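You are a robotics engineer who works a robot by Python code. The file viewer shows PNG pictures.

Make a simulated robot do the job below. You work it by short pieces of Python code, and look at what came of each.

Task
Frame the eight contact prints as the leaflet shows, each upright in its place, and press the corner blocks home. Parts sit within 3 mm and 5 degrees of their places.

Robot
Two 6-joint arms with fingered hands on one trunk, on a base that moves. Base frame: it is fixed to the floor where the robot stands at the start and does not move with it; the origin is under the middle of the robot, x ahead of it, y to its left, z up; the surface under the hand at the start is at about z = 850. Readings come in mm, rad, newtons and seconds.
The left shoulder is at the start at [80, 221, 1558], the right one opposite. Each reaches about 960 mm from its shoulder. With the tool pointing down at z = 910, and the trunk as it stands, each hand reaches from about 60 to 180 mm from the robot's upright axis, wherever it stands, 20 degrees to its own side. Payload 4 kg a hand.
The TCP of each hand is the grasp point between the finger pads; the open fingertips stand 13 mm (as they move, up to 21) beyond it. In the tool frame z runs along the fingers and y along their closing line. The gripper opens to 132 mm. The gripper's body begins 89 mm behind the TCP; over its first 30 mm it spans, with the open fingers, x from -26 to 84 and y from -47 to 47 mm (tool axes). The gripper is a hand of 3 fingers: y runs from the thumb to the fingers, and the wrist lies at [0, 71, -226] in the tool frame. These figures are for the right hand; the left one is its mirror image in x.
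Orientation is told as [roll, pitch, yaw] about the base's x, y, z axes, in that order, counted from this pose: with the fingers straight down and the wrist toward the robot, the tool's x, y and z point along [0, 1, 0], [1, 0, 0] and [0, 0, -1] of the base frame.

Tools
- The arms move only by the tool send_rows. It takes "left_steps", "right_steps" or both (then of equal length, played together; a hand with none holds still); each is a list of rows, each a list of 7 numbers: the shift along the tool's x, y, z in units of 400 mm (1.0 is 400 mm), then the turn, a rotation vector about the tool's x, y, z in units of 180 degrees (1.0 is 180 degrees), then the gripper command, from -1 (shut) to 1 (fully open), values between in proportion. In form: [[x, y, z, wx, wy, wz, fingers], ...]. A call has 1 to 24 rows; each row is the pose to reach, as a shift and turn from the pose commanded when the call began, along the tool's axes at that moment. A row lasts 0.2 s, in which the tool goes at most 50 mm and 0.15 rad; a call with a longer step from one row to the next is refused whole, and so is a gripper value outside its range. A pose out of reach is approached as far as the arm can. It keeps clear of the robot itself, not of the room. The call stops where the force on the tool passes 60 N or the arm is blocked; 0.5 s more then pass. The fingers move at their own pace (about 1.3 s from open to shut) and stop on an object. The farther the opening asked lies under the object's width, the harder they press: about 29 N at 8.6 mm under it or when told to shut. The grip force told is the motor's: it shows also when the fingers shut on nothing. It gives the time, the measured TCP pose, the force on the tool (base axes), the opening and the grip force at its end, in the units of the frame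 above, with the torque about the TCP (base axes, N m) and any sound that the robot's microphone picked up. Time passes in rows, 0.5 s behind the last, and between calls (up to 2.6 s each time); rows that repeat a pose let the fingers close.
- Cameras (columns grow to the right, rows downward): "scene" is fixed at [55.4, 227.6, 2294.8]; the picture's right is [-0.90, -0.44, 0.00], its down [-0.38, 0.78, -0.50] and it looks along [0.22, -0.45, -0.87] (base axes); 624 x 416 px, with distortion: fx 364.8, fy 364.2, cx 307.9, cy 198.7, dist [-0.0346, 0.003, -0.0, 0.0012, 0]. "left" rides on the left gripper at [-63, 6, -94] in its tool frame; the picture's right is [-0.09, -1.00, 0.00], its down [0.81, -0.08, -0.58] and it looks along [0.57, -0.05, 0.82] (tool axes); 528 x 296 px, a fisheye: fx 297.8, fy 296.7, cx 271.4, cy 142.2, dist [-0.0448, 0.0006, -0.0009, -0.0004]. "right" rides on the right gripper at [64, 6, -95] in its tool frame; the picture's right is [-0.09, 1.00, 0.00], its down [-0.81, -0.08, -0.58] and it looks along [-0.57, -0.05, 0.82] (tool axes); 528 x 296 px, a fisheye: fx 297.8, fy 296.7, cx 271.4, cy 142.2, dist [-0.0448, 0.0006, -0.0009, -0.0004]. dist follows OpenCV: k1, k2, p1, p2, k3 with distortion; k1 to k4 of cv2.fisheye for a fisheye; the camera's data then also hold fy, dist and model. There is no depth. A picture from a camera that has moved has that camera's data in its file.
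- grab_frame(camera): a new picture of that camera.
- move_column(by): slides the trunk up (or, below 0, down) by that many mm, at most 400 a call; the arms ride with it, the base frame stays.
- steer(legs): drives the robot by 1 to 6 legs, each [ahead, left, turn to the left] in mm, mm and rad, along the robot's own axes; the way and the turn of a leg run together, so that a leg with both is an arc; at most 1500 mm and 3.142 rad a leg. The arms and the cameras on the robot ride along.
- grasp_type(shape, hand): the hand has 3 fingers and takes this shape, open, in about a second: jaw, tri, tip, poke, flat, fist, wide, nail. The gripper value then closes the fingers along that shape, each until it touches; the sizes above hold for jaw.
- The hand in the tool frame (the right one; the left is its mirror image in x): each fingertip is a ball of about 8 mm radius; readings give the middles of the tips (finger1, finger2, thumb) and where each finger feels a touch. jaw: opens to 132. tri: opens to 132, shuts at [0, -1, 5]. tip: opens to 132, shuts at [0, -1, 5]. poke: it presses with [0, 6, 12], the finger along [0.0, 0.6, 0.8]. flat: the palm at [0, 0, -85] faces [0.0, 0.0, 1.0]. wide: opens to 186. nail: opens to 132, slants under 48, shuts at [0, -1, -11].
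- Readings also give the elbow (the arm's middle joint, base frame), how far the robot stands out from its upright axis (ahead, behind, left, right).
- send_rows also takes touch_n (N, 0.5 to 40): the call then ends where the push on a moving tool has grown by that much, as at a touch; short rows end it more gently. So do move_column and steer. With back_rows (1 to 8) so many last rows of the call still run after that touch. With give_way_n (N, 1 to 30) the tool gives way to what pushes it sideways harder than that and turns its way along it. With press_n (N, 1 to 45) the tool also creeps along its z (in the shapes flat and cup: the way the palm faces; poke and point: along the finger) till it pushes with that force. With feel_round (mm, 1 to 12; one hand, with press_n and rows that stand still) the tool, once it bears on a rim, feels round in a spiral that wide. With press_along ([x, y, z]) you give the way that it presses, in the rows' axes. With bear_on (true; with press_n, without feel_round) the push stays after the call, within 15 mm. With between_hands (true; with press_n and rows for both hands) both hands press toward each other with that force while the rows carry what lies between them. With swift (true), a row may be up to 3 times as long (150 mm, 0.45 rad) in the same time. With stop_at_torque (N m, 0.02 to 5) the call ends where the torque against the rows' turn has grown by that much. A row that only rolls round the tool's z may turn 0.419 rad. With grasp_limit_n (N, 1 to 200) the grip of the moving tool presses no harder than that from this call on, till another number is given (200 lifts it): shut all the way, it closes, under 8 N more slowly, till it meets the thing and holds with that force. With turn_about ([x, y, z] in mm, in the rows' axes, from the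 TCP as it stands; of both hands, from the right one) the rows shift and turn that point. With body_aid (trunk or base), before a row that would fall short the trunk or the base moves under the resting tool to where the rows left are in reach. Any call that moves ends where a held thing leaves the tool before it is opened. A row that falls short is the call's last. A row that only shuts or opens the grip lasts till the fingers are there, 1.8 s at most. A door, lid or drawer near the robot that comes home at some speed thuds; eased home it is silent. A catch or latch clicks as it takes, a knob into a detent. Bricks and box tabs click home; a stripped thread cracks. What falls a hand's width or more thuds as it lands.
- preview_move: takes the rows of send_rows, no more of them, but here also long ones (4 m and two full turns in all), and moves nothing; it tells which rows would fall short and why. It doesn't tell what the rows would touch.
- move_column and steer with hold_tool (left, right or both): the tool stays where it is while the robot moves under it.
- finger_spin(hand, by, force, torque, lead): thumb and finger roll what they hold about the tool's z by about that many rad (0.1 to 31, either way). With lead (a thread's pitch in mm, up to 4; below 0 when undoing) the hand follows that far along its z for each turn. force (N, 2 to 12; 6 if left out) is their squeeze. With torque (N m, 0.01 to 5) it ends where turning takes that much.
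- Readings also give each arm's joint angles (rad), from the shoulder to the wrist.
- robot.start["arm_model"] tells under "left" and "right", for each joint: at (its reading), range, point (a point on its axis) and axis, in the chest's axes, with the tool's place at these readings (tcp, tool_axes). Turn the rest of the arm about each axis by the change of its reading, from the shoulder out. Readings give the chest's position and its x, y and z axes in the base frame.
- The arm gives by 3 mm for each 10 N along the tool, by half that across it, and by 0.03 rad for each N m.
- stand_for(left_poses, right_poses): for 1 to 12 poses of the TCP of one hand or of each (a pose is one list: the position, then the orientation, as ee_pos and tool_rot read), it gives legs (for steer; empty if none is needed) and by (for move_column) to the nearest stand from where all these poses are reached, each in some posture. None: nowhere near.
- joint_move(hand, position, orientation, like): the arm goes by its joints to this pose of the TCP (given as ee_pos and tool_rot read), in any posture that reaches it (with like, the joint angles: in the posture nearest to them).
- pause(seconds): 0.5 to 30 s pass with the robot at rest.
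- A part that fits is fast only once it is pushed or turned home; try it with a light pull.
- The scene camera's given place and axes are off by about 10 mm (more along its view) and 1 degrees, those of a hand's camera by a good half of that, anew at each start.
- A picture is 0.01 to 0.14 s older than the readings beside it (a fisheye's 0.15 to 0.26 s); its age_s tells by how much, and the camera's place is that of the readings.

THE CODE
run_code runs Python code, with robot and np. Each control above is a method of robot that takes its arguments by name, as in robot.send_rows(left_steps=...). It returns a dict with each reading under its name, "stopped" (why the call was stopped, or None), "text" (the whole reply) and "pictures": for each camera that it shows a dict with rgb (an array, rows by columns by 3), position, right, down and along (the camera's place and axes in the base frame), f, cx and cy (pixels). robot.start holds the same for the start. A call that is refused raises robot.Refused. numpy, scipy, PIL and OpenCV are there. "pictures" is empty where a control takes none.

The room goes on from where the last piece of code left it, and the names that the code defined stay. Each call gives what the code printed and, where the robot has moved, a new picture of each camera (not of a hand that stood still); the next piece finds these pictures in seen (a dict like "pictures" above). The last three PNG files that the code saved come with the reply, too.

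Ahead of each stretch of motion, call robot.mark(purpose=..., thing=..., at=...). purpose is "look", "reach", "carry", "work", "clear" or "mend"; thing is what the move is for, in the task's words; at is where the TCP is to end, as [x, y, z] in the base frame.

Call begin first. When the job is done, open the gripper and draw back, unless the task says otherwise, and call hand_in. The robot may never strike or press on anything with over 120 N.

Request:
begin()

```text
The code runs in /workdir/runs/start0.
time: 0.0
left_ee_pos: [600.9, 220.9, 942.5]
left_tool_rot: [-0.002, -0.001, 0.0]
left_contact_force: [0.1, 0.2, 0.0]
left_wrist_torque: [-0.03, -0.01, 0.02]
left_gripper_width: 131.7
left_grip_force: 0.0
left_shape: jaw
left_fingertips: [[-12.3, 74.8, 4.9], [11.4, 73.4, 4.8], [0.0, -74.9, 3.8]]
left_joint angles: [0.0, 0.674, 0.0, 0.656, 0.0, -2.023, 0.0]
left_elbow: [344.6, 220.2, 1290.5]
right_ee_pos: [600.6, -220.5, 942.7]
right_tool_rot: [0.001, 0.002, 0.0]
right_contact_force: [0.6, 0.4, 0.3]
right_wrist_torque: [-0.03, 0.01, 0.0]
right_gripper_width: 131.7
right_grip_force: 0.0
right_shape: jaw
right_fingertips: [[12.4, 74.1, 5.4], [-12.6, 73.7, 4.8], [0.5, -75.7, 4.3]]
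right_joint angles: [0.0, 0.677, 0.0, 0.651, 0.0, -2.023, 0.0]
right_elbow: [342.0, -222.5, 1291.1]
trunk travel left (down, up): [-811.0, 29.0]
robot x, y, heading: [0.6, 1.4, -0.001]
stands out: [726.0, 290.0, 293.0, 293.0]
chest position: [5.6, 0.1, 1558.7]
chest axes: [[1.0, 0.0, -0.0036], [0.0, 1.0, 0.0], [0.0036, 0.0, 1.0]]
at 0 s; pictures: scene, right, left
```

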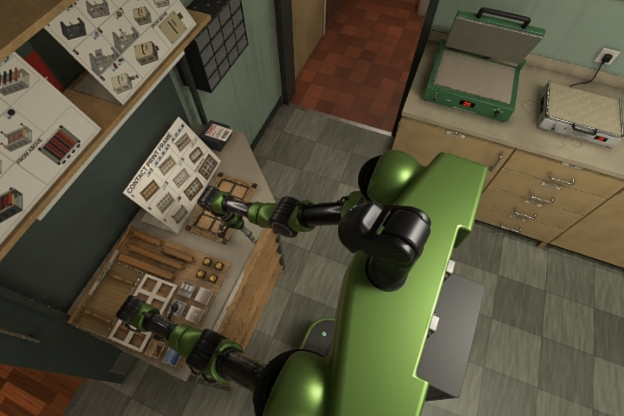

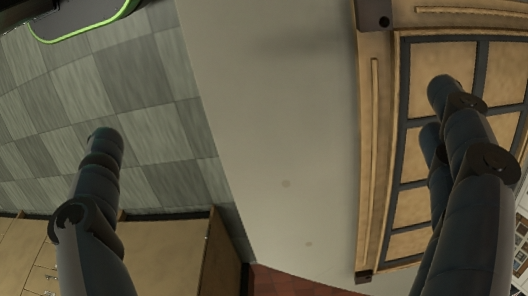

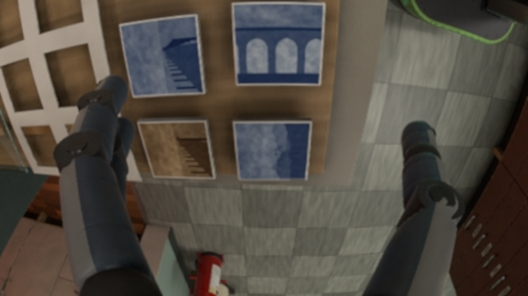

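```python
from PIL import Image
import cv2, os
print(os.getcwd())
print(robot.start.keys())
P=robot.start['pictures']
for k,p in P.items():
    print(k,{a:(b if a!='rgb' else b.shape) for a,b in p.items()})
def save(img,name,box=None,s=1):
    if box: img=img[box[1]:box[3],box[0]:box[2]]
    if s!=1: img=cv2.resize(img,None,fx=s,fy=s,interpolation=cv2.INTER_CUBIC)
    Image.fromarray(img).save(name)
sc=P['scene']['rgb']
save(sc,'a.png',(110,105,290,265),6)
save(sc,'b.png',(60,215,260,385),6)
print(robot.start['arm_model'])
```

```text
/workdir/runs/start0
dict_keys(['stopped', 'text', 'time', 'left_ee_pos', 'left_tool_rot', 'left_contact_force', 'left_wrist_torque', 'left_gripper_width', 'left_grip_force', 'left_shape', 'left_fingertips', 'left_joint angles', 'left_elbow', 'right_ee_pos', 'right_tool_rot', 'right_contact_force', 'right_wrist_torque', 'right_gripper_width', 'right_grip_force', 'right_shape', 'right_fingertips', 'right_joint angles', 'right_elbow', 'trunk travel left (down, up)', 'robot x, y, heading', 'stands out', 'chest position', 'chest axes', 'pictures', 'arm_model'])
scene {'position': array([  55.4,  227.6, 2294.8]), 'right': array([-0.9   , -0.4359,  0.    ]), 'down': array([-0.3784,  0.7813, -0.4964]), 'along': array([ 0.2164, -0.4467, -0.8681]), 'f': 364.8, 'cx': 307.9, 'cy': 198.7, 'fy': 364.2, 'dist': array([-0.0346,  0.003 , -0.    ,  0.0012,  0.    ]), 'model': 'radial', 'age_s': 0.031, 'rgb': (416, 624, 3)}
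right {'position': array([ 606.9, -157.3, 1036.6]), 'right': array([ 0.9957, -0.0928, -0.0012]), 'down': array([-0.0753, -0.8144,  0.5754]), 'along': array([-0.0543, -0.5728, -0.8179]), 'f': 297.8, 'cx': 271.4, 'cy': 142.2, 'fy': 296.7, 'dist': array([-0.0448,  0.0006, -0.0009, -0.0004]), 'model': 'fisheye', 'age_s': 0.234, 'rgb': (296, 528, 3)}
left {'position': array([ 604.7,  157.9, 1035.2]), 'right': array([-0.9957, -0.0924, -0.0011]), 'down': array([-0.0763,  0.8149,  0.5746]), 'along': array([-0.0521,  0.5722, -0.8184]), 'f': 297.8, 'cx': 271.4, 'cy': 142.2, 'fy': 296.7, 'dist': array([-0.0448,  0.0006, -0.0009, -0.0004]), 'model': 'fisheye', 'age_s': 0.2, 'rgb': (296, 528, 3)}
{'left': {'at': [0.0, 0.67387, 0.0, 0.65624, -0.00017, -2.02353, -0.00052], 'range': [[-1.8675, 1.8675], [-1.15192, 2.16421], [0.0, 0.0], [0.03491, 2.56563], [-2.86234, 2.86234], [-2.00713, 2.00713], [-3.00197, 3.00197]], 'point': [[74.0, 220.8, 104.0], [74.4, 220.8, 0.4], [144.9, 220.8, -87.2], [339.0, 220.8, -268.0], [436.5, 220.8, -330.6], [662.6, 220.8, -385.2], [618.0, 220.8, -439.2]], 'axis': [[-0.0036, 0.0, 1.0], [0.0, -1.0, 0.0], [0.0, 0.0, 0.0], [0.0, -1.0, 0.0], [-0.972, 0.0, 0.2349], [-0.0001, -1.0, -0.0001], [0.6364, -0.0001, 0.7714]], 'slides': [False, False, False, False, False, False, False], 'tcp': [593.7, 220.8, -611.4], 'tool_axes': [[0.0004, 1.0, -0.0002], [1.0, -0.0004, 0.0083], [0.0083, -0.0002, -1.0]]}, 'right': {'at': [0.0, 0.67649, 0.0, 0.65136, -0.00017, -2.02353, 0.0], 'range': [[-1.8675, 1.8675], [-1.15192, 2.16421], [0.0, 0.0], [0.03491, 2.56563], [-2.86234, 2.86234], [-2.00713, 2.00713], [-3.00197, 3.00197]], 'point': [[74.0, -220.8, 104.0], [74.4, -220.8, 0.4], [145.2, -220.8, -87.1], [339.7, -220.8, -267.3], [437.0, -220.8, -330.1], [663.0, -220.8, -385.3], [618.3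, -220.8, -439.1]], 'axis': [[0.0036, 0.0, -1.0], [0.0, -1.0, 0.0], [0.0, 0.0, 0.0], [0.0, -1.0, 0.0], [0.9715, 0.0, -0.2371], [0.0, -1.0, 0.0001], [-0.6382, -0.0001, -0.7699]], 'slides': [False, False, False, False, False, False, False], 'tcp': [593.6, -220.9, -611.3], 'tool_axes': [[0.0, 1.0, -0.0001], [1.0, 0.0, 0.006], [0.006, -0.0001, -1.0]]}}
at 0 s; pictures: a.png, b.png
```

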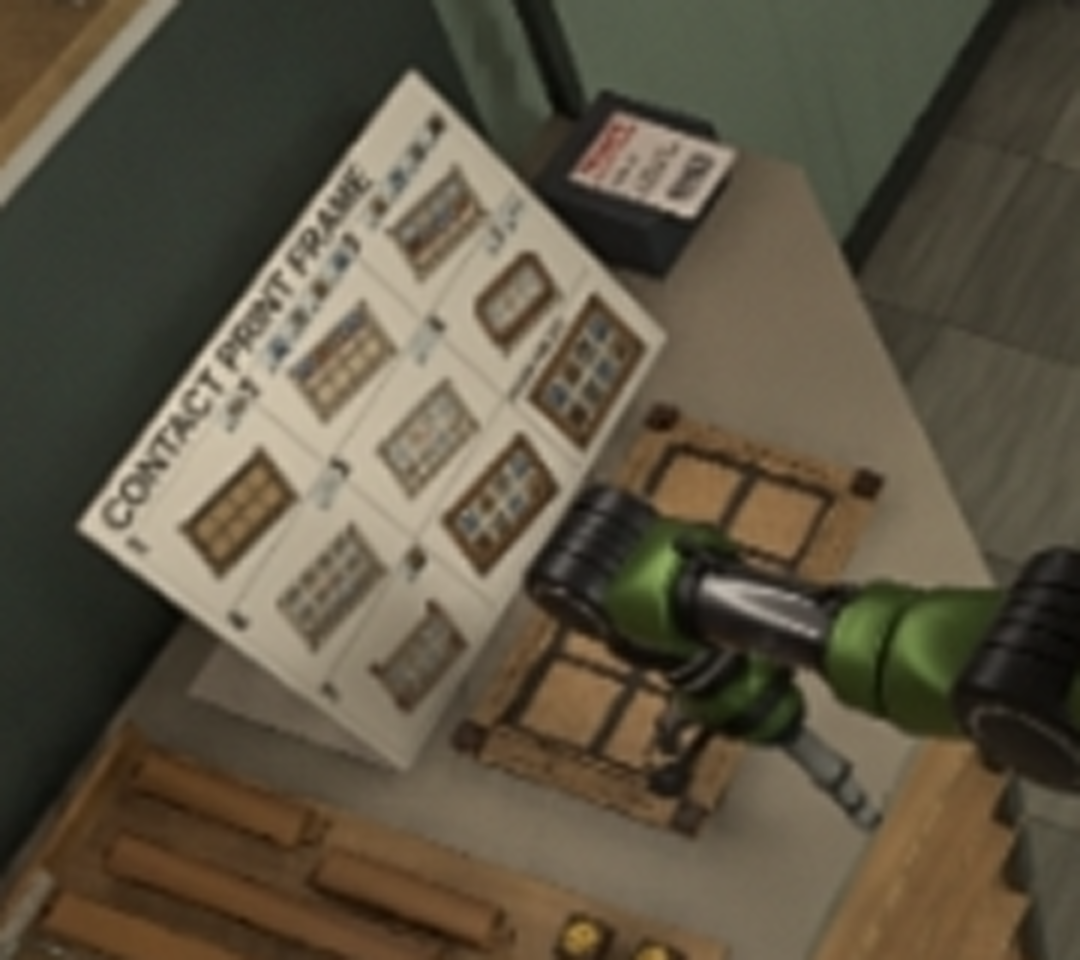

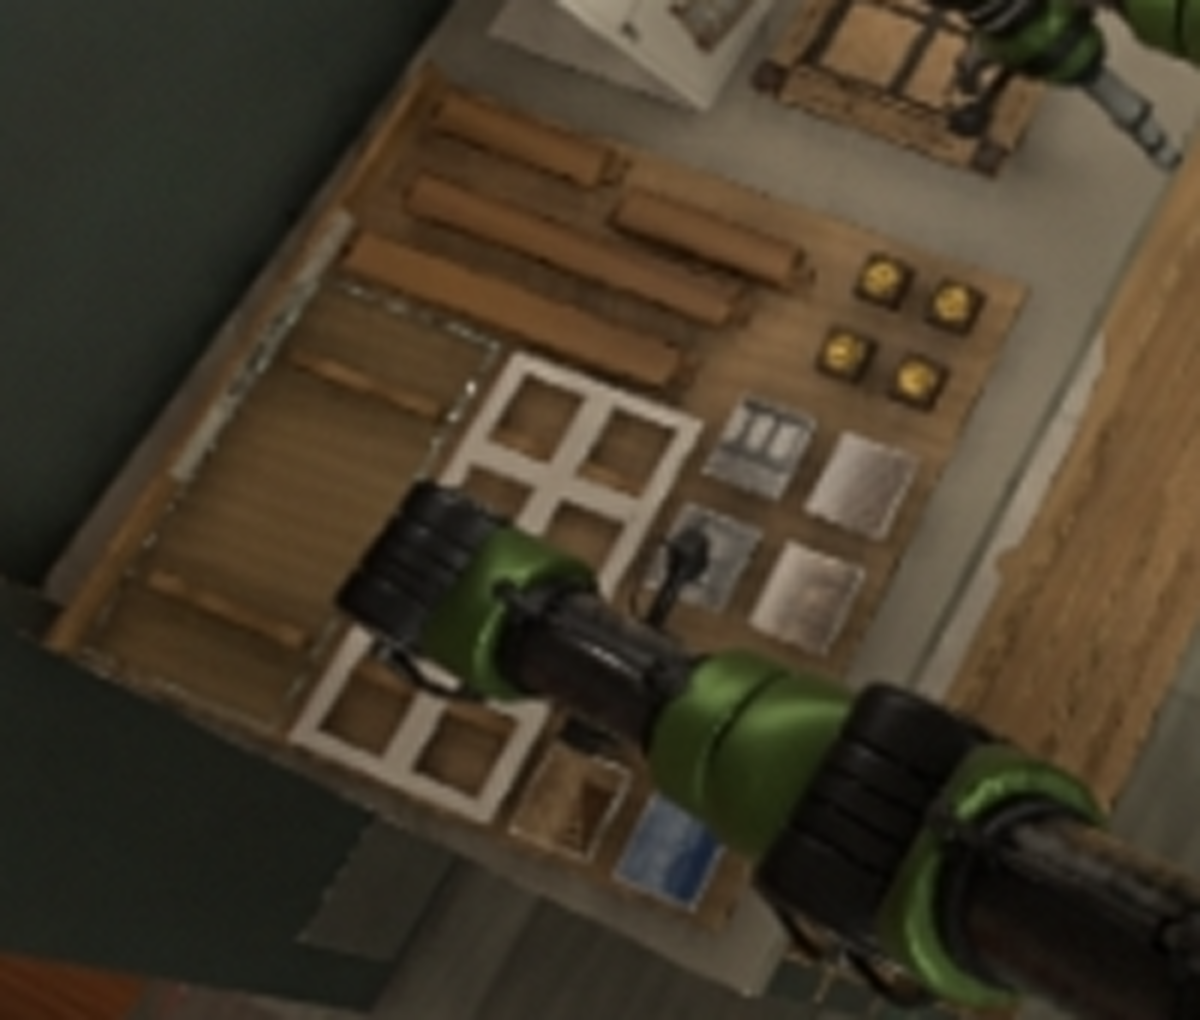

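```python
lib = r'''
import numpy as np, cv2
from PIL import Image, ImageDraw
from scipy.spatial.transform import Rotation as Rot
def save(img,name,box=None,s=1):
    if box: img=img[box[1]:box[3],box[0]:box[2]]
    if s!=1: img=cv2.resize(img,None,fx=s,fy=s,interpolation=cv2.INTER_CUBIC)
    Image.fromarray(np.ascontiguousarray(img)).save(name)
def camR(p):
    M=np.array([p['right'],p['down'],p['along']],float).T
    u,s,vt=np.linalg.svd(M); return u@vt
def proj(p,X):
    X=np.asarray(X,float); sh=X.shape[:-1]
    c=(X.reshape(-1,3)-p['position'])@camR(p)
    d=p['dist']
    if p['model']=='fisheye':
        r=np.hypot(c[:,0],c[:,1]); th=np.arctan2(r,c[:,2])
        t2=th*th; thd=th*(1+d[0]*t2+d[1]*t2**2+d[2]*t2**3+d[3]*t2**4)
        k=thd/np.maximum(r,1e-9); x=c[:,0]*k; y=c[:,1]*k
        bad=th>1.45
    else:
        a=c[:,0]/c[:,2]; b=c[:,1]/c[:,2]; r2=a*a+b*b
        k=1+d[0]*r2+d[1]*r2**2+d[4]*r2**3
        x=a*k+2*d[2]*a*b+d[3]*(r2+2*a*a); y=b*k+d[2]*(r2+2*b*b)+2*d[3]*a*b
        bad=c[:,2]<=0
    o=np.stack([x*p['f']+p['cx'],y*p['fy']+p['cy']],-1); o[bad]=-1e4
    return o.reshape(sh+(2,))
def ray(p,uv):
    uv=np.asarray(uv,float); sh=uv.shape[:-1]; uv=uv.reshape(-1,2)
    x=(uv[:,0]-p['cx'])/p['f']; y=(uv[:,1]-p['cy'])/p['fy']; d=p['dist']
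    if p['model']=='fisheye':
        thd=np.hypot(x,y); th=thd.copy()
        for i in range(20):
            t2=th*th; th=thd/(1+d[0]*t2+d[1]*t2**2+d[2]*t2**3+d[3]*t2**4)
        k=np.sin(th)/np.maximum(thd,1e-9); c=np.stack([x*k,y*k,np.cos(th)],-1)
    else:
        a=x.copy(); b=y.copy()
        for i in range(20):
            r2=a*a+b*b; k=1+d[0]*r2+d[1]*r2**2+d[4]*r2**3
            a,b=(x-2*d[2]*a*b-d[3]*(r2+2*a*a))/k,(y-d[2]*(r2+2*b*b)-2*d[3]*a*b)/k
        c=np.stack([a,b,np.ones_like(a)],-1); c/=np.linalg.norm(c,axis=1)[:,None]
    return (c@camR(p).T).reshape(sh+(3,))
def hit(p,uv,z):
    r=ray(p,uv); t=(z-p['position'][2])/r[...,2]
    return p['position']+r*t[...,None]
def tri(obs):
    A=np.zeros((3,3)); b=np.zeros(3)
    for p,uv in obs:
        r=ray(p,uv); M=np.eye(3)-np.outer(r,r); A+=M; b+=M@p['position']
    X=np.linalg.solve(A,b)
    return X,[np.round(proj(p,X)-np.asarray(uv),1) for p,uv in obs]
def warp(p,X):
    uv=proj(p,X).astype(np.float32)
    return cv2.remap(p['rgb'],uv[...,0],uv[...,1],cv2.INTER_CUBIC)
def ortho(p,x0,x1,y0,y1,z,s=2,grid=50,gain=1.0,name=None,marks=None):
    # picture: up = +x, left = +y
    xs=x1-(np.arange(int((x1-x0)*s))+.5)/s; ys=y1-(np.arange(int((y1-y0)*s))+.5)/s
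    X=np.stack(list(np.meshgrid(xs,ys,indexing='ij'))+[np.full((len(xs),len(ys)),z)],-1)
    im=warp(p,X)
    if gain!=1: im=np.clip(im.astype(float)*gain,0,255).astype(np.uint8)
    if grid:
        I=Image.fromarray(im); D=ImageDraw.Draw(I,'RGBA')
        for x in np.arange(np.ceil(x0/grid)*grid,x1,grid):
            v=(x1-x)*s-.5; D.line([(0,v),(I.width,v)],fill=(0,255,255,60)); D.text((2,v-11),str(int(x)),fill=(0,255,255,255))
        for y in np.arange(np.ceil(y0/grid)*grid,y1,grid):
            u=(y1-y)*s-.5; D.line([(u,0),(u,I.height)],fill=(0,255,255,60)); D.text((u+2,2),str(int(y)),fill=(0,255,255,255))
        for m in (marks or []):
            m=np.atleast_2d(np.array(m,float)); pts=[((y1-q[1])*s-.5,(x1-q[0])*s-.5) for q in m]
            if len(pts)==1:
                u,v=pts[0]; D.line([(u-5,v),(u+5,v)],fill=(255,0,0,255)); D.line([(u,v-5),(u,v+5)],fill=(255,0,0,255))
            else: D.line(pts,fill=(255,0,0,200))
        im=np.array(I)
    if name: Image.fromarray(im).save(name)
    return im
R0=np.array([[0,1,0],[1,0,0],[0,0,-1.]]).T
def toolR(rpy): return Rot.from_euler('xyz',rpy).as_matrix()@R0
def rpy_of(R): return Rot.from_matrix(R@R0.T).as_euler('xyz')
'''
open('lib.py','w').write(lib); exec(lib)
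np.set_printoptions(precision=2,suppress=True,linewidth=160)
ortho(P['scene'],450,1150,-600,550,850,s=1.3,gain=1.4,name='a.png')
ortho(P['left'],480,850,130,520,855,s=2.5,gain=1.3,name='b.png')
ortho(P['right'],480,850,-520,-130,855,s=2.5,gain=1.3,name='c.png')
```

```text
at 0 s; pictures: a.png, b.png, c.png
```

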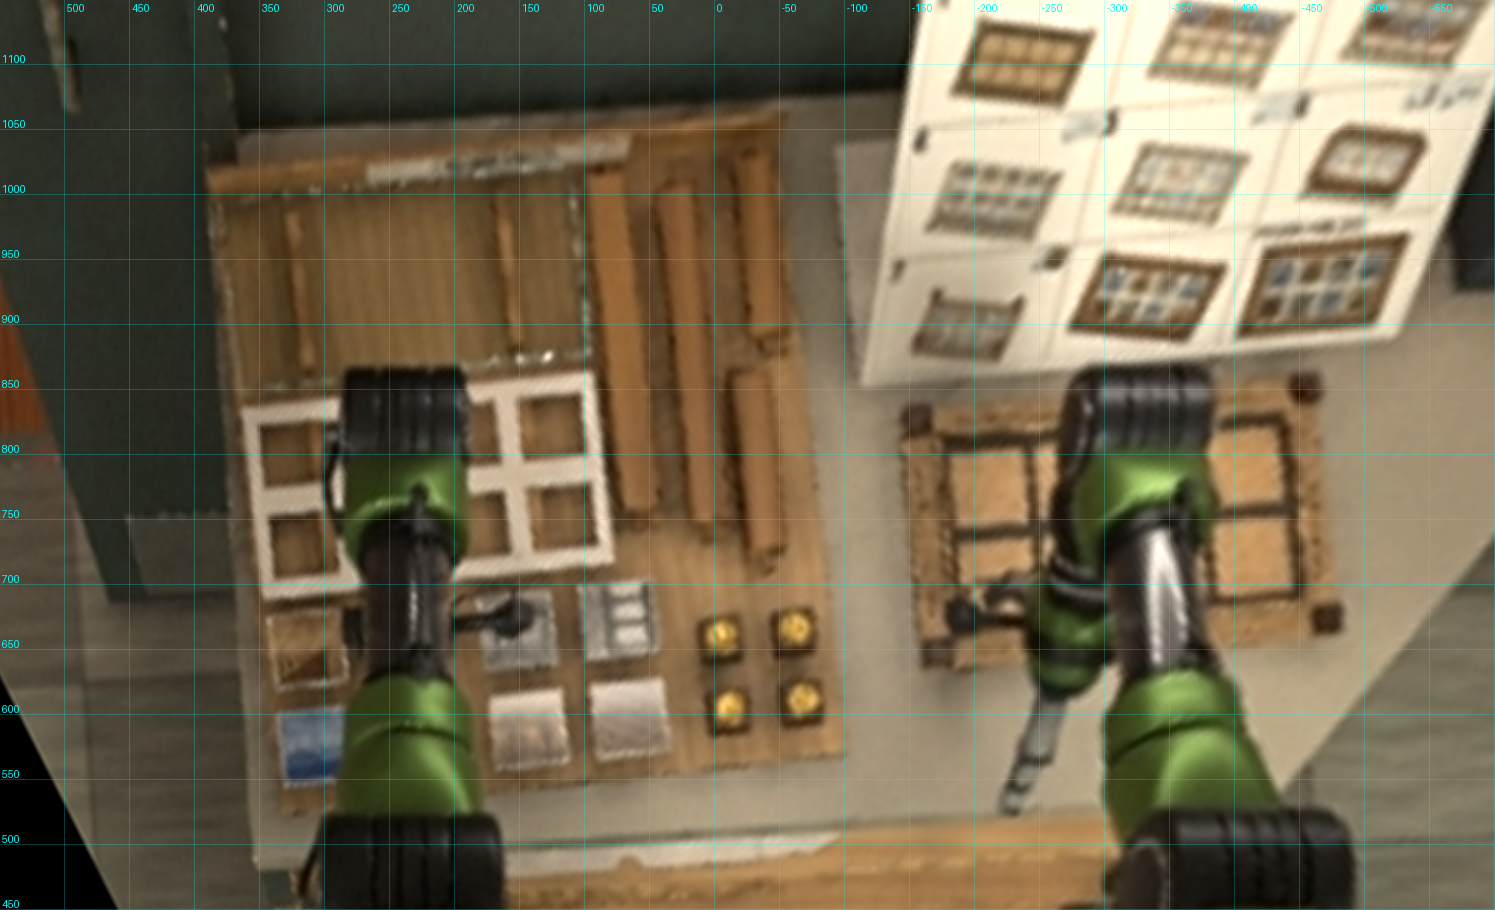

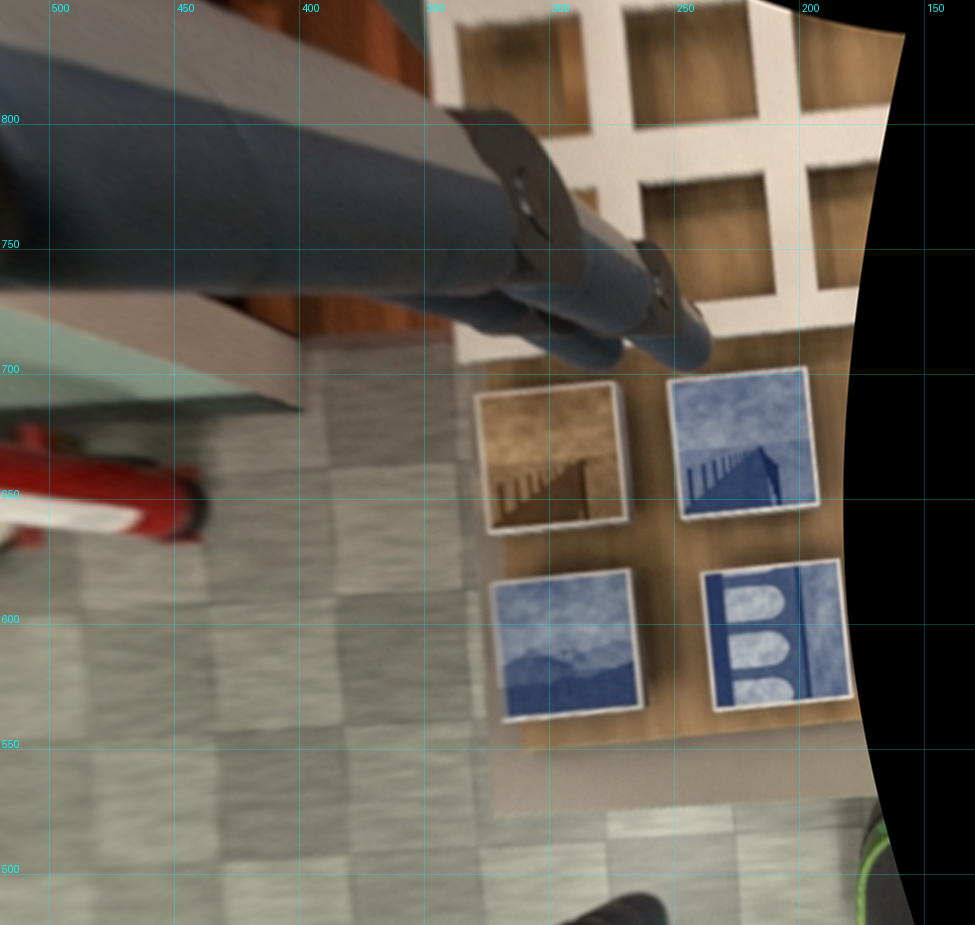

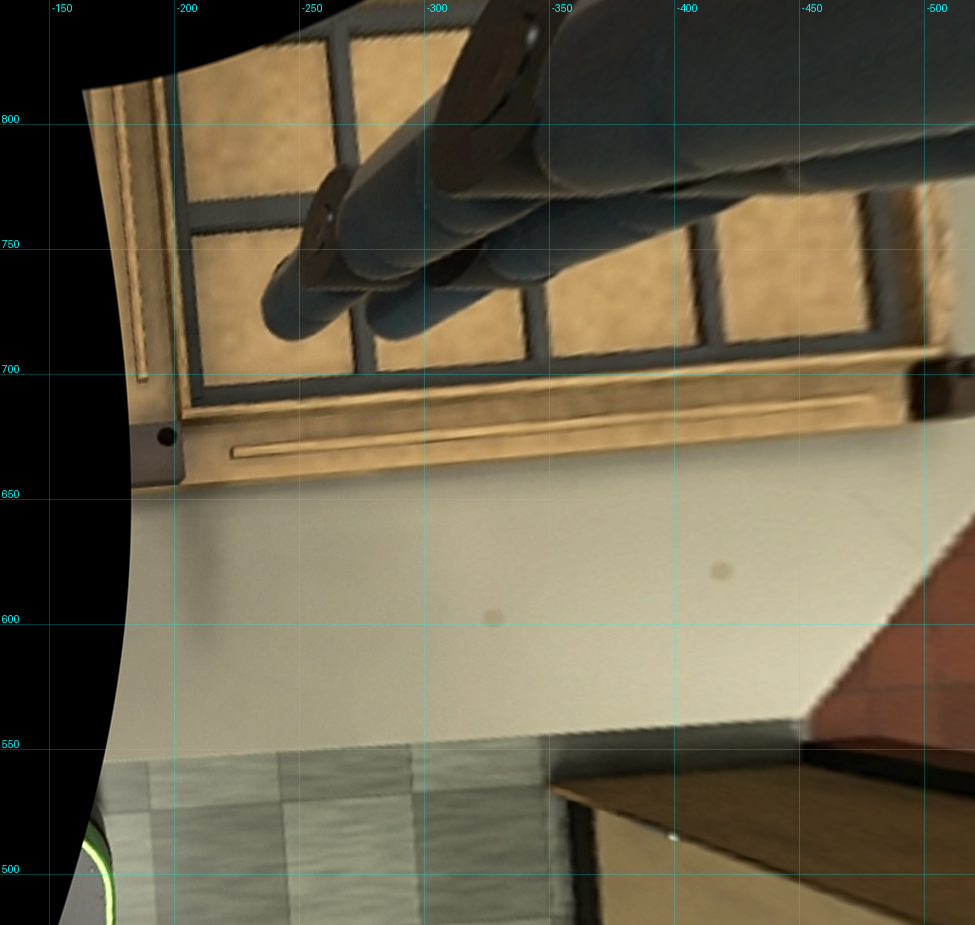

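```python
ps=P['scene']
cs=np.array([[78,525],[412,70],[667,335],[400,768]])/6+np.array([110,105])-0.5+0.5/6
BL=hit(ps,cs[3],852); BR=hit(ps,cs[2],852); print(BL,BR,np.linalg.norm(BL-BR))
e=(BR-BL)/np.linalg.norm(BR-BL)
r=ray(ps,cs[0]); t=((BL-ps['position'])@e)/(r@e); TL=ps['position']+t*r
r=ray(ps,cs[1]); t=((BR-ps['position'])@e)/(r@e); TR=ps['position']+t*r
print(TL,TR,np.linalg.norm(TL-BL))
def quad(p,TL,TR,BL,s=3):
    w=int(np.linalg.norm(TR-TL)*s); h=int(np.linalg.norm(BL-TL)*s)
    u,v=np.meshgrid((np.arange(w)+.5)/w,(np.arange(h)+.5)/h)
    return warp(p,TL+u[...,None]*(TR-TL)+v[...,None]*(BL-TL))
im=quad(ps,TL,TL+BR-BL,BL,3); save(im,'a.png')
save(P['right']['rgb'],'b.png',None,3)
save(P['left']['rgb'],'c.png',None,3)
```

```text
[ 856.49 -112.13  852.  ] [ 890.19 -523.4   852.  ] 412.6429736408232
[1002.55 -100.16 1107.96] [1040.29 -511.1  1105.1 ] 294.94449331595337
at 0 s; pictures: a.png, b.png, c.png
```

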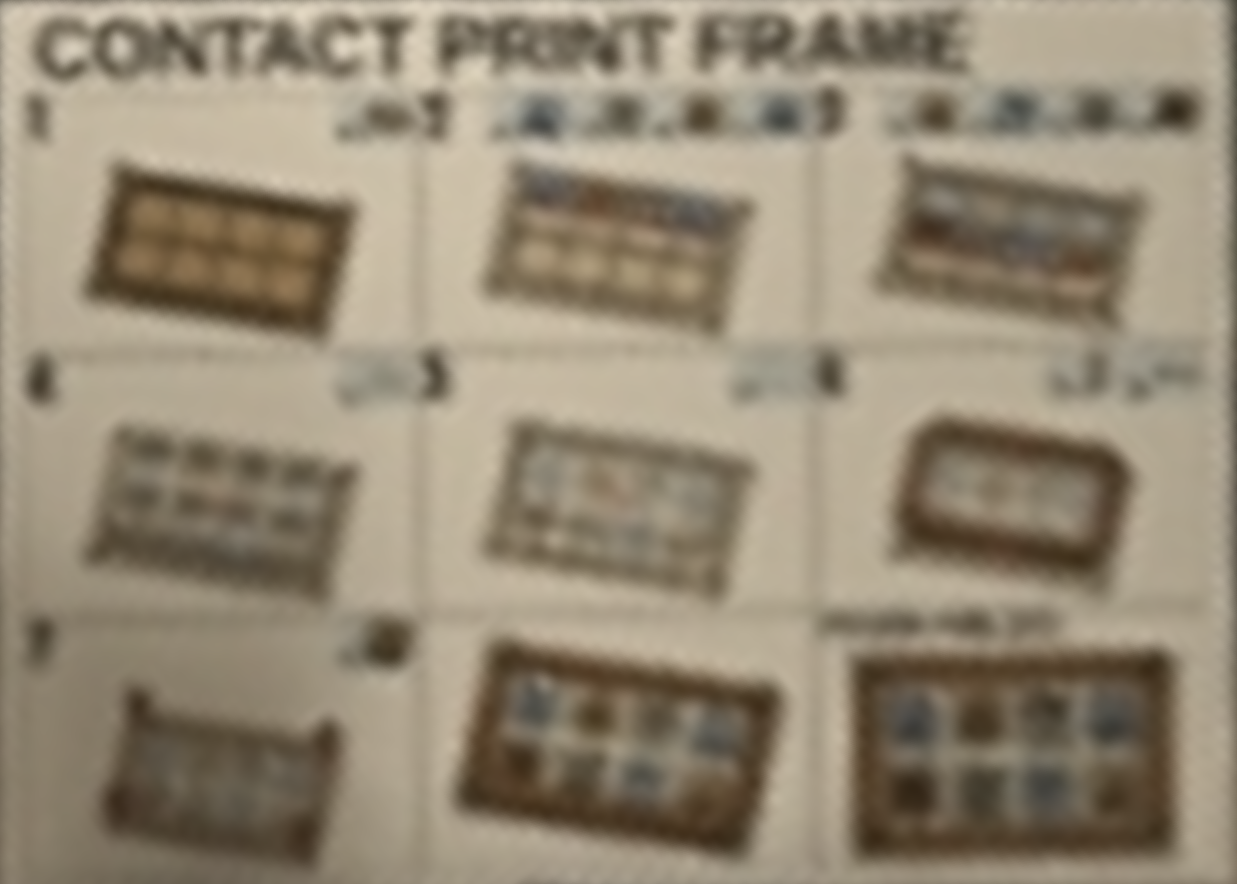

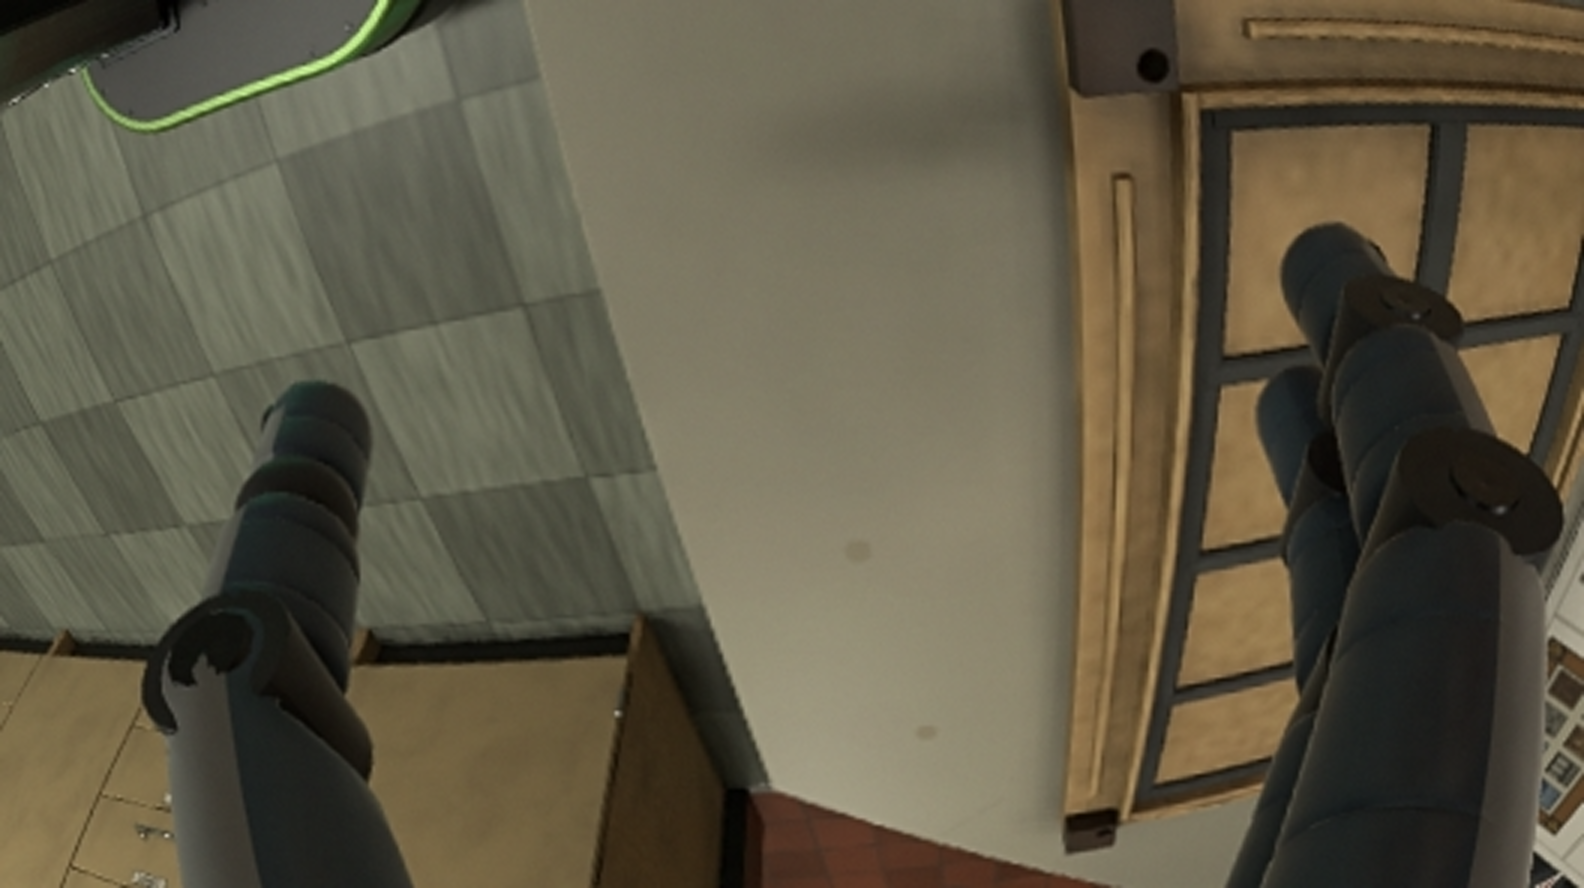

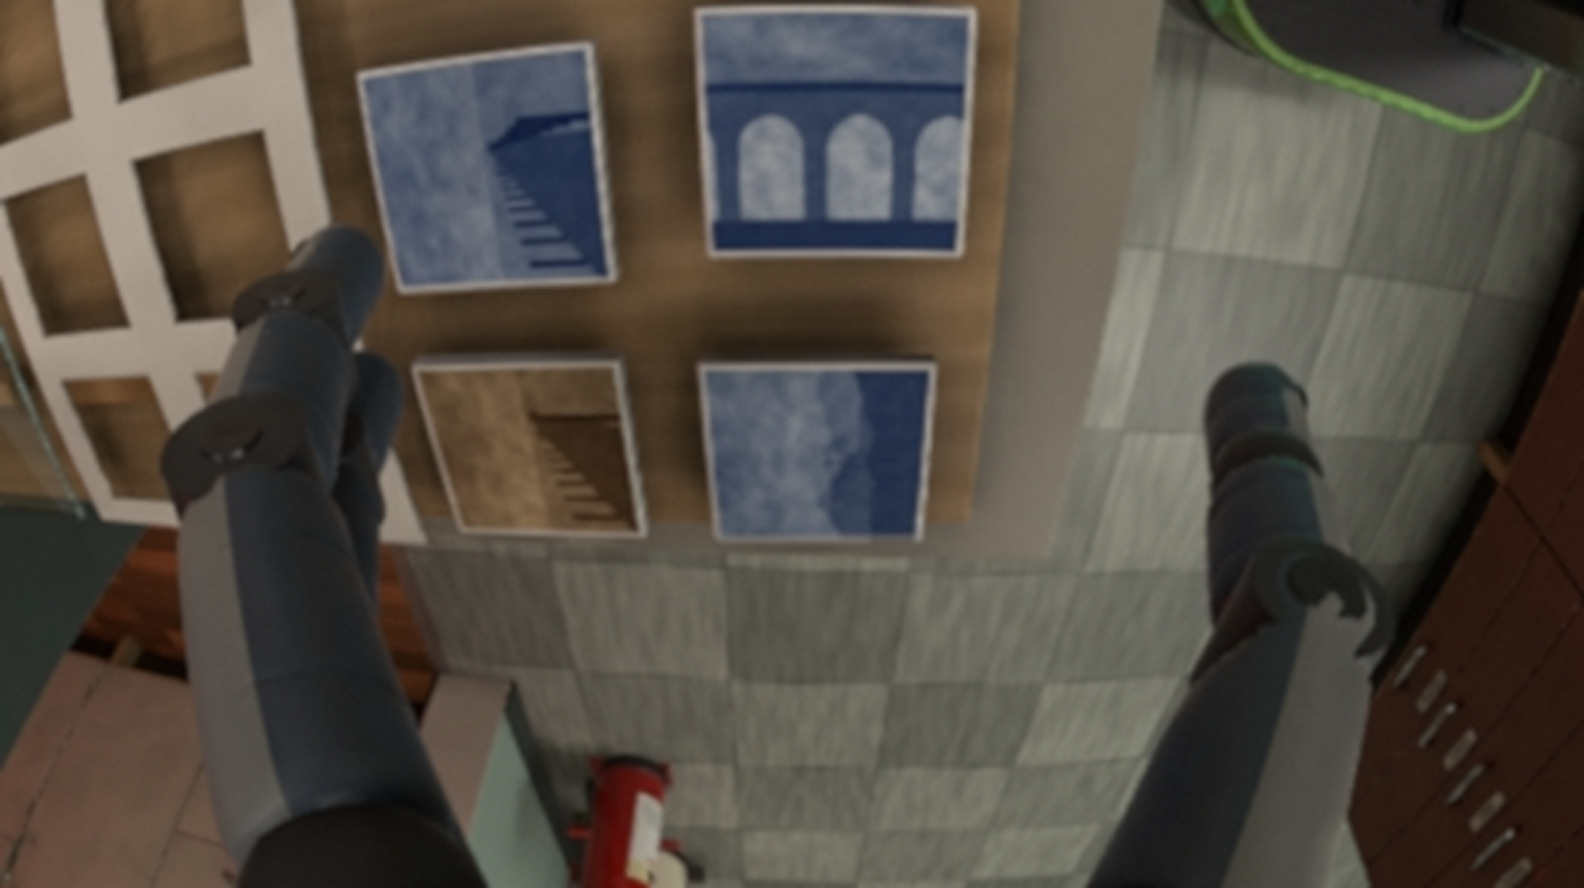

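```python
lib2 = r'''
from scipy.optimize import least_squares
AM=robot.start['arm_model']
JI=[0,1,3,4,5,6]
def rotm(a,t):
    K=np.array([[0,-a[2],a[1]],[a[2],0,-a[0]],[-a[1],a[0],0]])
    return np.eye(3)+np.sin(t)*K+(1-np.cos(t))*K@K
_M={}
for h in AM:
    m=AM[h]; ax=np.array(m['axis'],float)[JI]; ax/=np.linalg.norm(ax,axis=1)[:,None]
    T=np.array(m['tool_axes'],float).T; u,s,vt=np.linalg.svd(T)
    _M[h]=dict(at=np.array(m['at'])[JI],rng=np.array(m['range'])[JI],pt=np.array(m['point'],float)[JI],ax=ax,tcp=np.array(m['tcp'],float),R=u@vt)
def fk(h,q,full=False):
    m=_M[h]; R=np.eye(3); t=np.zeros(3); pts=[]; axs=[]
    for i in range(6):
        pts.append(R@m['pt'][i]+t); axs.append(R@m['ax'][i])
        Ri=rotm(m['ax'][i],q[i]-m['at'][i]); ti=m['pt'][i]-Ri@m['pt'][i]
        t=R@ti+t; R=R@Ri
    p=R@m['tcp']+t; Rt=R@m['R']
    return (p,Rt,np.array(pts),np.array(axs)) if full else (p,Rt)
def ik(h,p,R,chest,q0,heading=0,it=60):
    Rc=rotm([0,0,1],heading); p=Rc.T@(np.asarray(p,float)-chest); R=Rc.T@R
    m=_M[h]; q=np.clip(np.array(q0,float),m['rng'][:,0],m['rng'][:,1])
    for k in range(it):
        pp,RR,pts,axs=fk(h,q,True)
        e=np.r_[(p-pp)/300,Rot.from_matrix(R@RR.T).as_rotvec()]
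        if np.linalg.norm(e)<1e-4: break
        J=np.vstack([np.cross(axs,pp-pts).T/300,axs.T])
        dq=J.T@np.linalg.solve(J@J.T+1e-4*np.eye(6),e)
        n=np.abs(dq).max()
        if n>0.4: dq*=0.4/n
        q=np.clip(q+dq,m['rng'][:,0],m['rng'][:,1])
    return q,np.linalg.norm(e)
def margin(h,q):
    r=_M[h]['rng']; return np.minimum(q-r[:,0],r[:,1]-q).min()
'''
open('lib2.py','w').write(lib2); exec(lib2)
S=robot.start
chest=np.array(S['chest position'])
qR=np.array(S['right_joint angles'])[JI]; qL=np.array(S['left_joint angles'])[JI]
print(fk('right',qR)[0]+chest)
# reach survey, tool down, for yaws
for ch in ([5.6,0,1558],[5.6,0,1350],[180,0,1350],[180,0,1250],[180,0,1450]):
    print('chest',ch)
    for pt in ([600,290,865],[600,50,865],[760,-330,875],[830,-480,875],[930,240,870]):
        out=''
        for yaw in range(-180,180,30):
            best=None
            for q0 in (qR,[0,.6,.8,1,-1.3,-1],[0,.6,.8,-1,-1.3,1],[0,.6,.8,0,.3,3],[0,.6,.8,0,.3,-3]):
                q,e=ik('right',pt,toolR([0,0,np.radians(yaw)]),np.array(ch),q0,it=30)
                if e<2e-3 and (best is None or margin('right',q)>best): best=margin('right',q)
            out+=' %4d:%s'%(yaw,'---' if best is None else '%.1f'%best)
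        print(pt,out)
```

```text
[ 599.51 -220.76  947.54]
chest [5.6, 0, 1558]
[600, 290, 865]  -180:--- -150:--- -120:---  -90:---  -60:---  -30:---    0:---   30:---   60:---   90:---  120:---  150:---
[600, 50, 865]  -180:0.6 -150:--- -120:0.6  -90:---  -60:---  -30:---    0:---   30:---   60:---   90:---  120:---  150:---
[760, -330, 875]  -180:--- -150:--- -120:---  -90:---  -60:---  -30:---    0:---   30:---   60:---   90:---  120:---  150:---
[830, -480, 875]  -180:--- -150:--- -120:---  -90:---  -60:---  -30:---    0:---   30:---   60:---   90:---  120:---  150:---
[930, 240, 870]  -180:--- -150:--- -120:---  -90:---  -60:---  -30:---    0:---   30:---   60:---   90:---  120:---  150:---
chest [5.6, 0, 1350]
[600, 290, 865]  -180:--- -150:0.2 -120:0.3  -90:---  -60:---  -30:---    0:---   30:---   60:---   90:---  120:---  150:---
[600, 50, 865]  -180:0.4 -150:--- -120:0.5  -90:0.5  -60:0.2  -30:---    0:---   30:---   60:---   90:---  120:0.2  150:0.5
[760, -330, 875]  -180:0.1 -150:0.7 -120:0.5  -90:---  -60:---  -30:---    0:---   30:---   60:---   90:---  120:0.7  150:0.3
[830, -480, 875]  -180:--- -150:--- -120:---  -90:---  -60:---  -30:---    0:---   30:---   60:---   90:---  120:---  150:---
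[930, 240, 870]  -180:--- -150:--- -120:---  -90:---  -60:---  -30:---    0:---   30:---   60:---   90:---  120:---  150:---
chest [180, 0, 1350]
[600, 290, 865]  -180:0.6 -150:0.4 -120:---  -90:0.5  -60:0.5  -30:0.3    0:0.1   30:---   60:---   90:---  120:0.1  150:0.3
[600, 50, 865]  -180:0.5 -150:0.0 -120:0.3  -90:0.4  -60:0.1  -30:---    0:---   30:---   60:---   90:---  120:---  150:0.2
[760, -330, 875]  -180:0.1 -150:0.5 -120:0.3  -90:---  -60:---  -30:---    0:---   30:---   60:---   90:0.2  120:0.5  150:0.2
[830, -480, 875]  -180:0.4 -150:0.6 -120:0.3  -90:0.2  -60:---  -30:---    0:---   30:0.2   60:0.3   90:0.5  120:0.6  150:---
[930, 240, 870]  -180:--- -150:--- -120:---  -90:---  -60:---  -30:---    0:---   30:---   60:---   90:---  120:---  150:---
chest [180, 0, 1250]
[600, 290, 865]  -180:0.4 -150:0.3 -120:---  -90:0.4  -60:0.3  -30:0.1    0:---   30:---   60:---   90:---  120:---  150:0.1
[600, 50, 865]  -180:0.3 -150:--- -120:0.2  -90:0.2  -60:---  -30:---    0:---   30:---   60:---   90:---  120:---  150:0.0
[760, -330, 875]  -180:0.0 -150:0.3 -120:0.1  -90:---  -60:---  -30:---    0:---   30:---   60:---   90:0.0  120:0.3  150:0.1
[830, -480, 875]  -180:0.3 -150:0.4 -120:0.2  -90:---  -60:---  -30:---    0:---   30:---   60:0.1   90:0.3  120:0.5  150:---
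[930, 240, 870]  -180:--- -150:--- -120:---  -90:---  -60:---  -30:---    0:---   30:---   60:---   90:---  120:---  150:---
chest [180, 0, 1450]
[600, 290, 865]  -180:0.8 -150:0.5 -120:---  -90:0.7  -60:0.8  -30:---    0:---   30:---   60:---   90:---  120:---  150:0.5
[600, 50, 865]  -180:0.7 -150:0.1 -120:0.4  -90:0.6  -60:0.3  -30:0.0    0:---   30:---   60:---   90:---  120:0.2  150:0.5
[760, -330, 875]  -180:0.1 -150:0.8 -120:0.5  -90:0.2  -60:---  -30:---    0:---   30:---   60:0.1   90:0.4  120:0.7  150:0.3
[830, -480, 875]  -180:0.5 -150:0.8 -120:0.3  -90:---  -60:---  -30:---    0:---   30:---   60:---   90:0.7  120:0.7  150:0.0
[930, 240, 870]  -180:--- -150:--- -120:---  -90:---  -60:---  -30:---    0:---   30:---   60:---   90:---  120:---  150:---
at 0 s; pictures: none, as the robot has not moved
```

```python
def aik(h,p,R,chest,heading=0,flip=False):
    # analytic seed + numeric polish, elbow-down family, q5<0 unless flip; no limits
    m=_M[h]; Rc=rotm([0,0,1],heading); pc=Rc.T@(np.asarray(p,float)-chest); Rt=Rc.T@R
    W0=m['pt'][4]; wt=m['R'].T@(W0-m['tcp']); W=pc+Rt@wt
    Sh=m['pt'][1]; E0=m['pt'][2]
    d=W-Sh; az=np.arctan2(d[1],d[0]); r=np.hypot(d[0],d[1])
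    a=E0-Sh; b=W0-E0; la=np.linalg.norm(a); lb=np.linalg.norm(b); D=np.hypot(r,d[2])
    if D>la+lb-1: return None
    a0=np.arctan2(a[2],a[0]); b0=np.arctan2(b[2],b[0])
    bend=np.arccos(np.clip((D*D-la*la-lb*lb)/(2*la*lb),-1,1))
    a1=np.arctan2(d[2],r)-np.arctan2(lb*np.sin(bend),la+lb*np.cos(bend))
    q=m['at'].copy(); q[0]=az*np.sign(m['ax'][0][2]); q[1]+=a1-a0; q[2]+=bend-(b0-a0)
    pp,RR,pts,axs=fk(h,q,True)
    a6=Rt@(m['R'].T@m['ax'][5]); a4=axs[3]; s6=1
    # angle between a4 and a6 gives q5
    c0=np.arccos(np.clip(m['ax'][3]@m['ax'][5],-1,1)); c=np.arccos(np.clip(a4@a6,-1,1))
    q[4]=(-c if not flip else c)
    pp,RR,pts,axs=fk(h,q,True)
    def ang(u,v,n):
        u=u-n*(u@n); v=v-n*(v@n); return np.arctan2(np.cross(u,v)@n,u@v)
    q[3]+=ang(axs[5],a6,a4)
    pp,RR,pts,axs=fk(h,q,True)
    q[5]+=ang(RR[:,0],Rt[:,0],axs[5])
    return q
print(aik('right',[599.51,-220.76,947.54],toolR([0,0.006,0]),chest),qR)
for cz in (1558,1480,1400,1320):
    print('chest z',cz)
    print('      '+' '.join('%4d'%y for y in range(-180,181,15)))
    for r in range(250,800,50):
        row=[]
        for yaw in range(-180,181,15):
            q=aik('right',[74+r,-221,870],toolR([0,0,np.radians(yaw)]),np.array([0,0,cz]))
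            row.append('   .' if q is None else ('%4.1f'%margin('right',q) if margin('right',q)>0 else '   x'))
        print('%4d  '%r+' '.join(row))
```

```text
[-0.    0.7   0.61 -0.   -2.02  0.  ] [ 0.    0.68  0.65  0.   -2.02  0.  ]
chest z 1558
      -180 -165 -150 -135 -120 -105  -90  -75  -60  -45  -30  -15    0   15   30   45   60   75   90  105  120  135  150  165  180
 250     x  0.4  0.7  0.7  0.7  0.6  0.4  0.2  0.1  0.0    x    x    x    x    x  0.0  0.1  0.2  0.4  0.6  0.7  0.7  0.7  0.4    x
 300     x  0.4  0.8  0.8  0.7  0.6  0.4  0.3  0.1  0.0    x    x    x    x    x  0.0  0.1  0.3  0.4  0.6  0.7  0.8  0.8  0.4    x
 350     x  0.3  0.7  0.9  0.8  0.6  0.4  0.3  0.2  0.0    x    x    x    x    x  0.0  0.2  0.3  0.4  0.6  0.8  0.9  0.7  0.3    x
 400     x  0.3  0.7  0.9  0.8  0.6  0.5  0.3  0.2  0.1  0.0    x    x    x  0.0  0.1  0.2  0.3  0.5  0.6  0.8  1.0  0.7  0.3    x
 450     x  0.3  0.7  1.0  0.8  0.6  0.5  0.4  0.3  0.2  0.1  0.1  0.1  0.1  0.1  0.2  0.3  0.4  0.5  0.6  0.8  1.0  0.7  0.3    x
 500     x  0.3  0.7  1.0  0.9  0.7  0.6  0.5  0.4    .    .    .    .    .    .    .  0.4  0.5  0.6  0.7  0.9  1.0  0.7  0.3    x
 550     x  0.3  0.7  0.8  0.7  0.6    .    .    .    .    .    .    .    .    .    .    .    .    .  0.6  0.7  0.8  0.7  0.3    x
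 600     x  0.4  0.5    .    .    .    .    .    .    .    .    .    .    .    .    .    .    .    .    .    .    .  0.5  0.4    x
 650     .    .    .    .    .    .    .    .    .    .    .    .    .    .    .    .    .    .    .    .    .    .    .    .    .
 700     .    .    .    .    .    .    .    .    .    .    .    .    .    .    .    .    .    .    .    .    .    .    .    .    .
 750     .    .    .    .    .    .    .    .    .    .    .    .    .    .    .    .    .    .    .    .    .    .    .    .    .
chest z 1480
      -180 -165 -150 -135 -120 -105  -90  -75  -60  -45  -30  -15    0   15   30   45   60   75   90  105  120  135  150  165  180
 250     x  0.3  0.5  0.5  0.5  0.4  0.2  0.1    x    x    x    x    x    x    x    x    x  0.1  0.2  0.4  0.5  0.5  0.5  0.3    x
 300     x  0.3  0.6  0.6  0.6  0.4  0.2  0.1    x    x    x    x    x    x    x    x    x  0.1  0.2  0.4  0.6  0.6  0.6  0.3    x
 350     x  0.3  0.6  0.7  0.6  0.4  0.2  0.1    x    x    x    x    x    x    x    x    x  0.1  0.2  0.4  0.6  0.7  0.6  0.3    x
 400     x  0.2  0.6  0.8  0.6  0.4  0.3  0.1    x    x    x    x    x    x    x    x    x  0.1  0.3  0.4  0.6  0.8  0.6  0.2    x
 450     x  0.2  0.6  0.8  0.6  0.5  0.3  0.2  0.0    x    x    x    x    x    x    x  0.0  0.2  0.3  0.5  0.6  0.8  0.6  0.2    x
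 500     x  0.2  0.6  0.8  0.7  0.5  0.4  0.2  0.1  0.0    x    x    x    x    x  0.0  0.1  0.2  0.4  0.5  0.7  0.8  0.6  0.2    x
 550     x  0.2  0.6  0.9  0.7  0.6  0.4  0.3  0.2  0.2    .    .    .    .    .  0.2  0.2  0.3  0.4  0.6  0.7  0.9  0.6  0.2    x
 600     x  0.3  0.6  0.9  0.8  0.7  0.4    .    .    .    .    .    .    .    .    .    .    .  0.4  0.7  0.8  0.9  0.6  0.3    x
 650     x  0.3  0.6  0.5    .    .    .    .    .    .    .    .    .    .    .    .    .    .    .    .    .  0.5  0.6  0.3    x
 700     .    .    .    .    .    .    .    .    .    .    .    .    .    .    .    .    .    .    .    .    .    .    .    .    .
 750     .    .    .    .    .    .    .    .    .    .    .    .    .    .    .    .    .    .    .    .    .    .    .    .    .
chest z 1400
      -180 -165 -150 -135 -120 -105  -90  -75  -60  -45  -30  -15    0   15   30   45   60   75   90  105  120  135  150  165  180
 250     x  0.2  0.3  0.3  0.3  0.2  0.0    x    x    x    x    x    x    x    x    x    x    x  0.0  0.2  0.3  0.3  0.3  0.2    x
 300     x  0.2  0.3  0.4  0.4  0.2  0.0    x    x    x    x    x    x    x    x    x    x    x  0.0  0.2  0.4  0.4  0.3  0.2    x
 350     x  0.2  0.5  0.5  0.4  0.2  0.1    x    x    x    x    x    x    x    x    x    x    x  0.1  0.2  0.4  0.5  0.5  0.2    x
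 400     x  0.2  0.5  0.6  0.4  0.3  0.1    x    x    x    x    x    x    x    x    x    x    x  0.1  0.3  0.4  0.6  0.5  0.2    x
 450     x  0.2  0.5  0.6  0.4  0.3  0.1    x    x    x    x    x    x    x    x    x    x    x  0.1  0.3  0.4  0.6  0.5  0.2    x
 500     x  0.2  0.5  0.6  0.5  0.3  0.2  0.0    x    x    x    x    x    x    x    x    x  0.0  0.2  0.3  0.5  0.6  0.5  0.2    x
 550     x  0.2  0.5  0.7  0.5  0.4  0.3  0.1  0.0    x    x    x    x    x    x    x  0.0  0.1  0.3  0.4  0.5  0.7  0.5  0.2    x
 600     x  0.2  0.5  0.7  0.6  0.5  0.4  0.2  0.2  0.2    .    .    .    .    .  0.2  0.2  0.2  0.4  0.5  0.6  0.7  0.5  0.2    x
 650     x  0.2  0.5  0.8  0.7  0.6    .    .    .    .    .    .    .    .    .    .    .    .    .  0.6  0.7  0.8  0.5  0.2    x
 700     x  0.3  0.6  0.3    .    .    .    .    .    .    .    .    .    .    .    .    .    .    .    .    .  0.3  0.6  0.3    x
 750     .    .    .    .    .    .    .    .    .    .    .    .    .    .    .    .    .    .    .    .    .    .    .    .    .
chest z 1320
      -180 -165 -150 -135 -120 -105  -90  -75  -60  -45  -30  -15    0   15   30   45   60   75   90  105  120  135  150  165  180
 250     x  0.0  0.1  0.1  0.1  0.0    x    x    x    x    x    x    x    x    x    x    x    x    x  0.0  0.1  0.1  0.1  0.0    x
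 300     x  0.1  0.2  0.2  0.2  0.0    x    x    x    x    x    x    x    x    x    x    x    x    x  0.0  0.2  0.2  0.2  0.1    x
 350     x  0.1  0.3  0.3  0.2  0.0    x    x    x    x    x    x    x    x    x    x    x    x    x  0.0  0.2  0.3  0.3  0.1    x
 400     x  0.1  0.4  0.4  0.2  0.1    x    x    x    x    x    x    x    x    x    x    x    x    x  0.1  0.2  0.4  0.4  0.1    x
 450     x  0.1  0.4  0.4  0.3  0.1    x    x    x    x    x    x    x    x    x    x    x    x    x  0.1  0.3  0.4  0.4  0.1    x
 500     x  0.1  0.4  0.4  0.3  0.2  0.0    x    x    x    x    x    x    x    x    x    x    x  0.0  0.2  0.3  0.4  0.4  0.1    x
 550     x  0.1  0.4  0.5  0.4  0.2  0.1    x    x    x    x    x    x    x    x    x    x    x  0.1  0.2  0.4  0.5  0.4  0.1    x
 600     x  0.1  0.4  0.6  0.4  0.3  0.2  0.0    x    x    x    x    x    x    x    x    x  0.0  0.2  0.3  0.4  0.6  0.4  0.1    x
 650     x  0.2  0.5  0.7  0.5  0.4  0.3  0.2    .    .    .    .    .    .    .    .    .  0.2  0.3  0.4  0.5  0.7  0.5  0.2    x
 700     x  0.2  0.5  0.8  0.6    .    .    .    .    .    .    .    .    .    .    .    .    .    .    .  0.6  0.8  0.5  0.2    x
 750     x  0.3    .    .    .    .    .    .    .    .    .    .    .    .    .    .    .    .    .    .    .    .    .  0.3    x
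at 0 s; pictures: none, as the robot has not moved
```

```python
save(sc,'a.png',(0,0,330,416),3)
save(sc,'b.png',(180,200,460,416),4)
for uv in ([40,216],[120,128],[207,17],[0,45],[60,0]):
    print(uv,[np.round(hit(ps,np.array(uv,float),z)[:2]) for z in (1300,1450,1600,1750)])
```

```text
[40, 216] [array([1029.,  136.]), array([882., 150.]), array([736., 164.]), array([589., 178.])]
[120, 128] [array([1037., -254.]), array([ 889., -181.]), array([ 741., -109.]), array([593., -36.])]
[207, 17] [array([1118., -931.]), array([ 958., -756.]), array([ 798., -581.]), array([ 637., -407.])]
[0, 45] [array([1838., -393.]), array([1569., -300.]), array([1300., -206.]), array([1032., -112.])]
[60, 0] [array([1841., -751.]), array([1572., -603.]), array([1303., -456.]), array([1033., -308.])]
at 0 s; pictures: a.png, b.png
```

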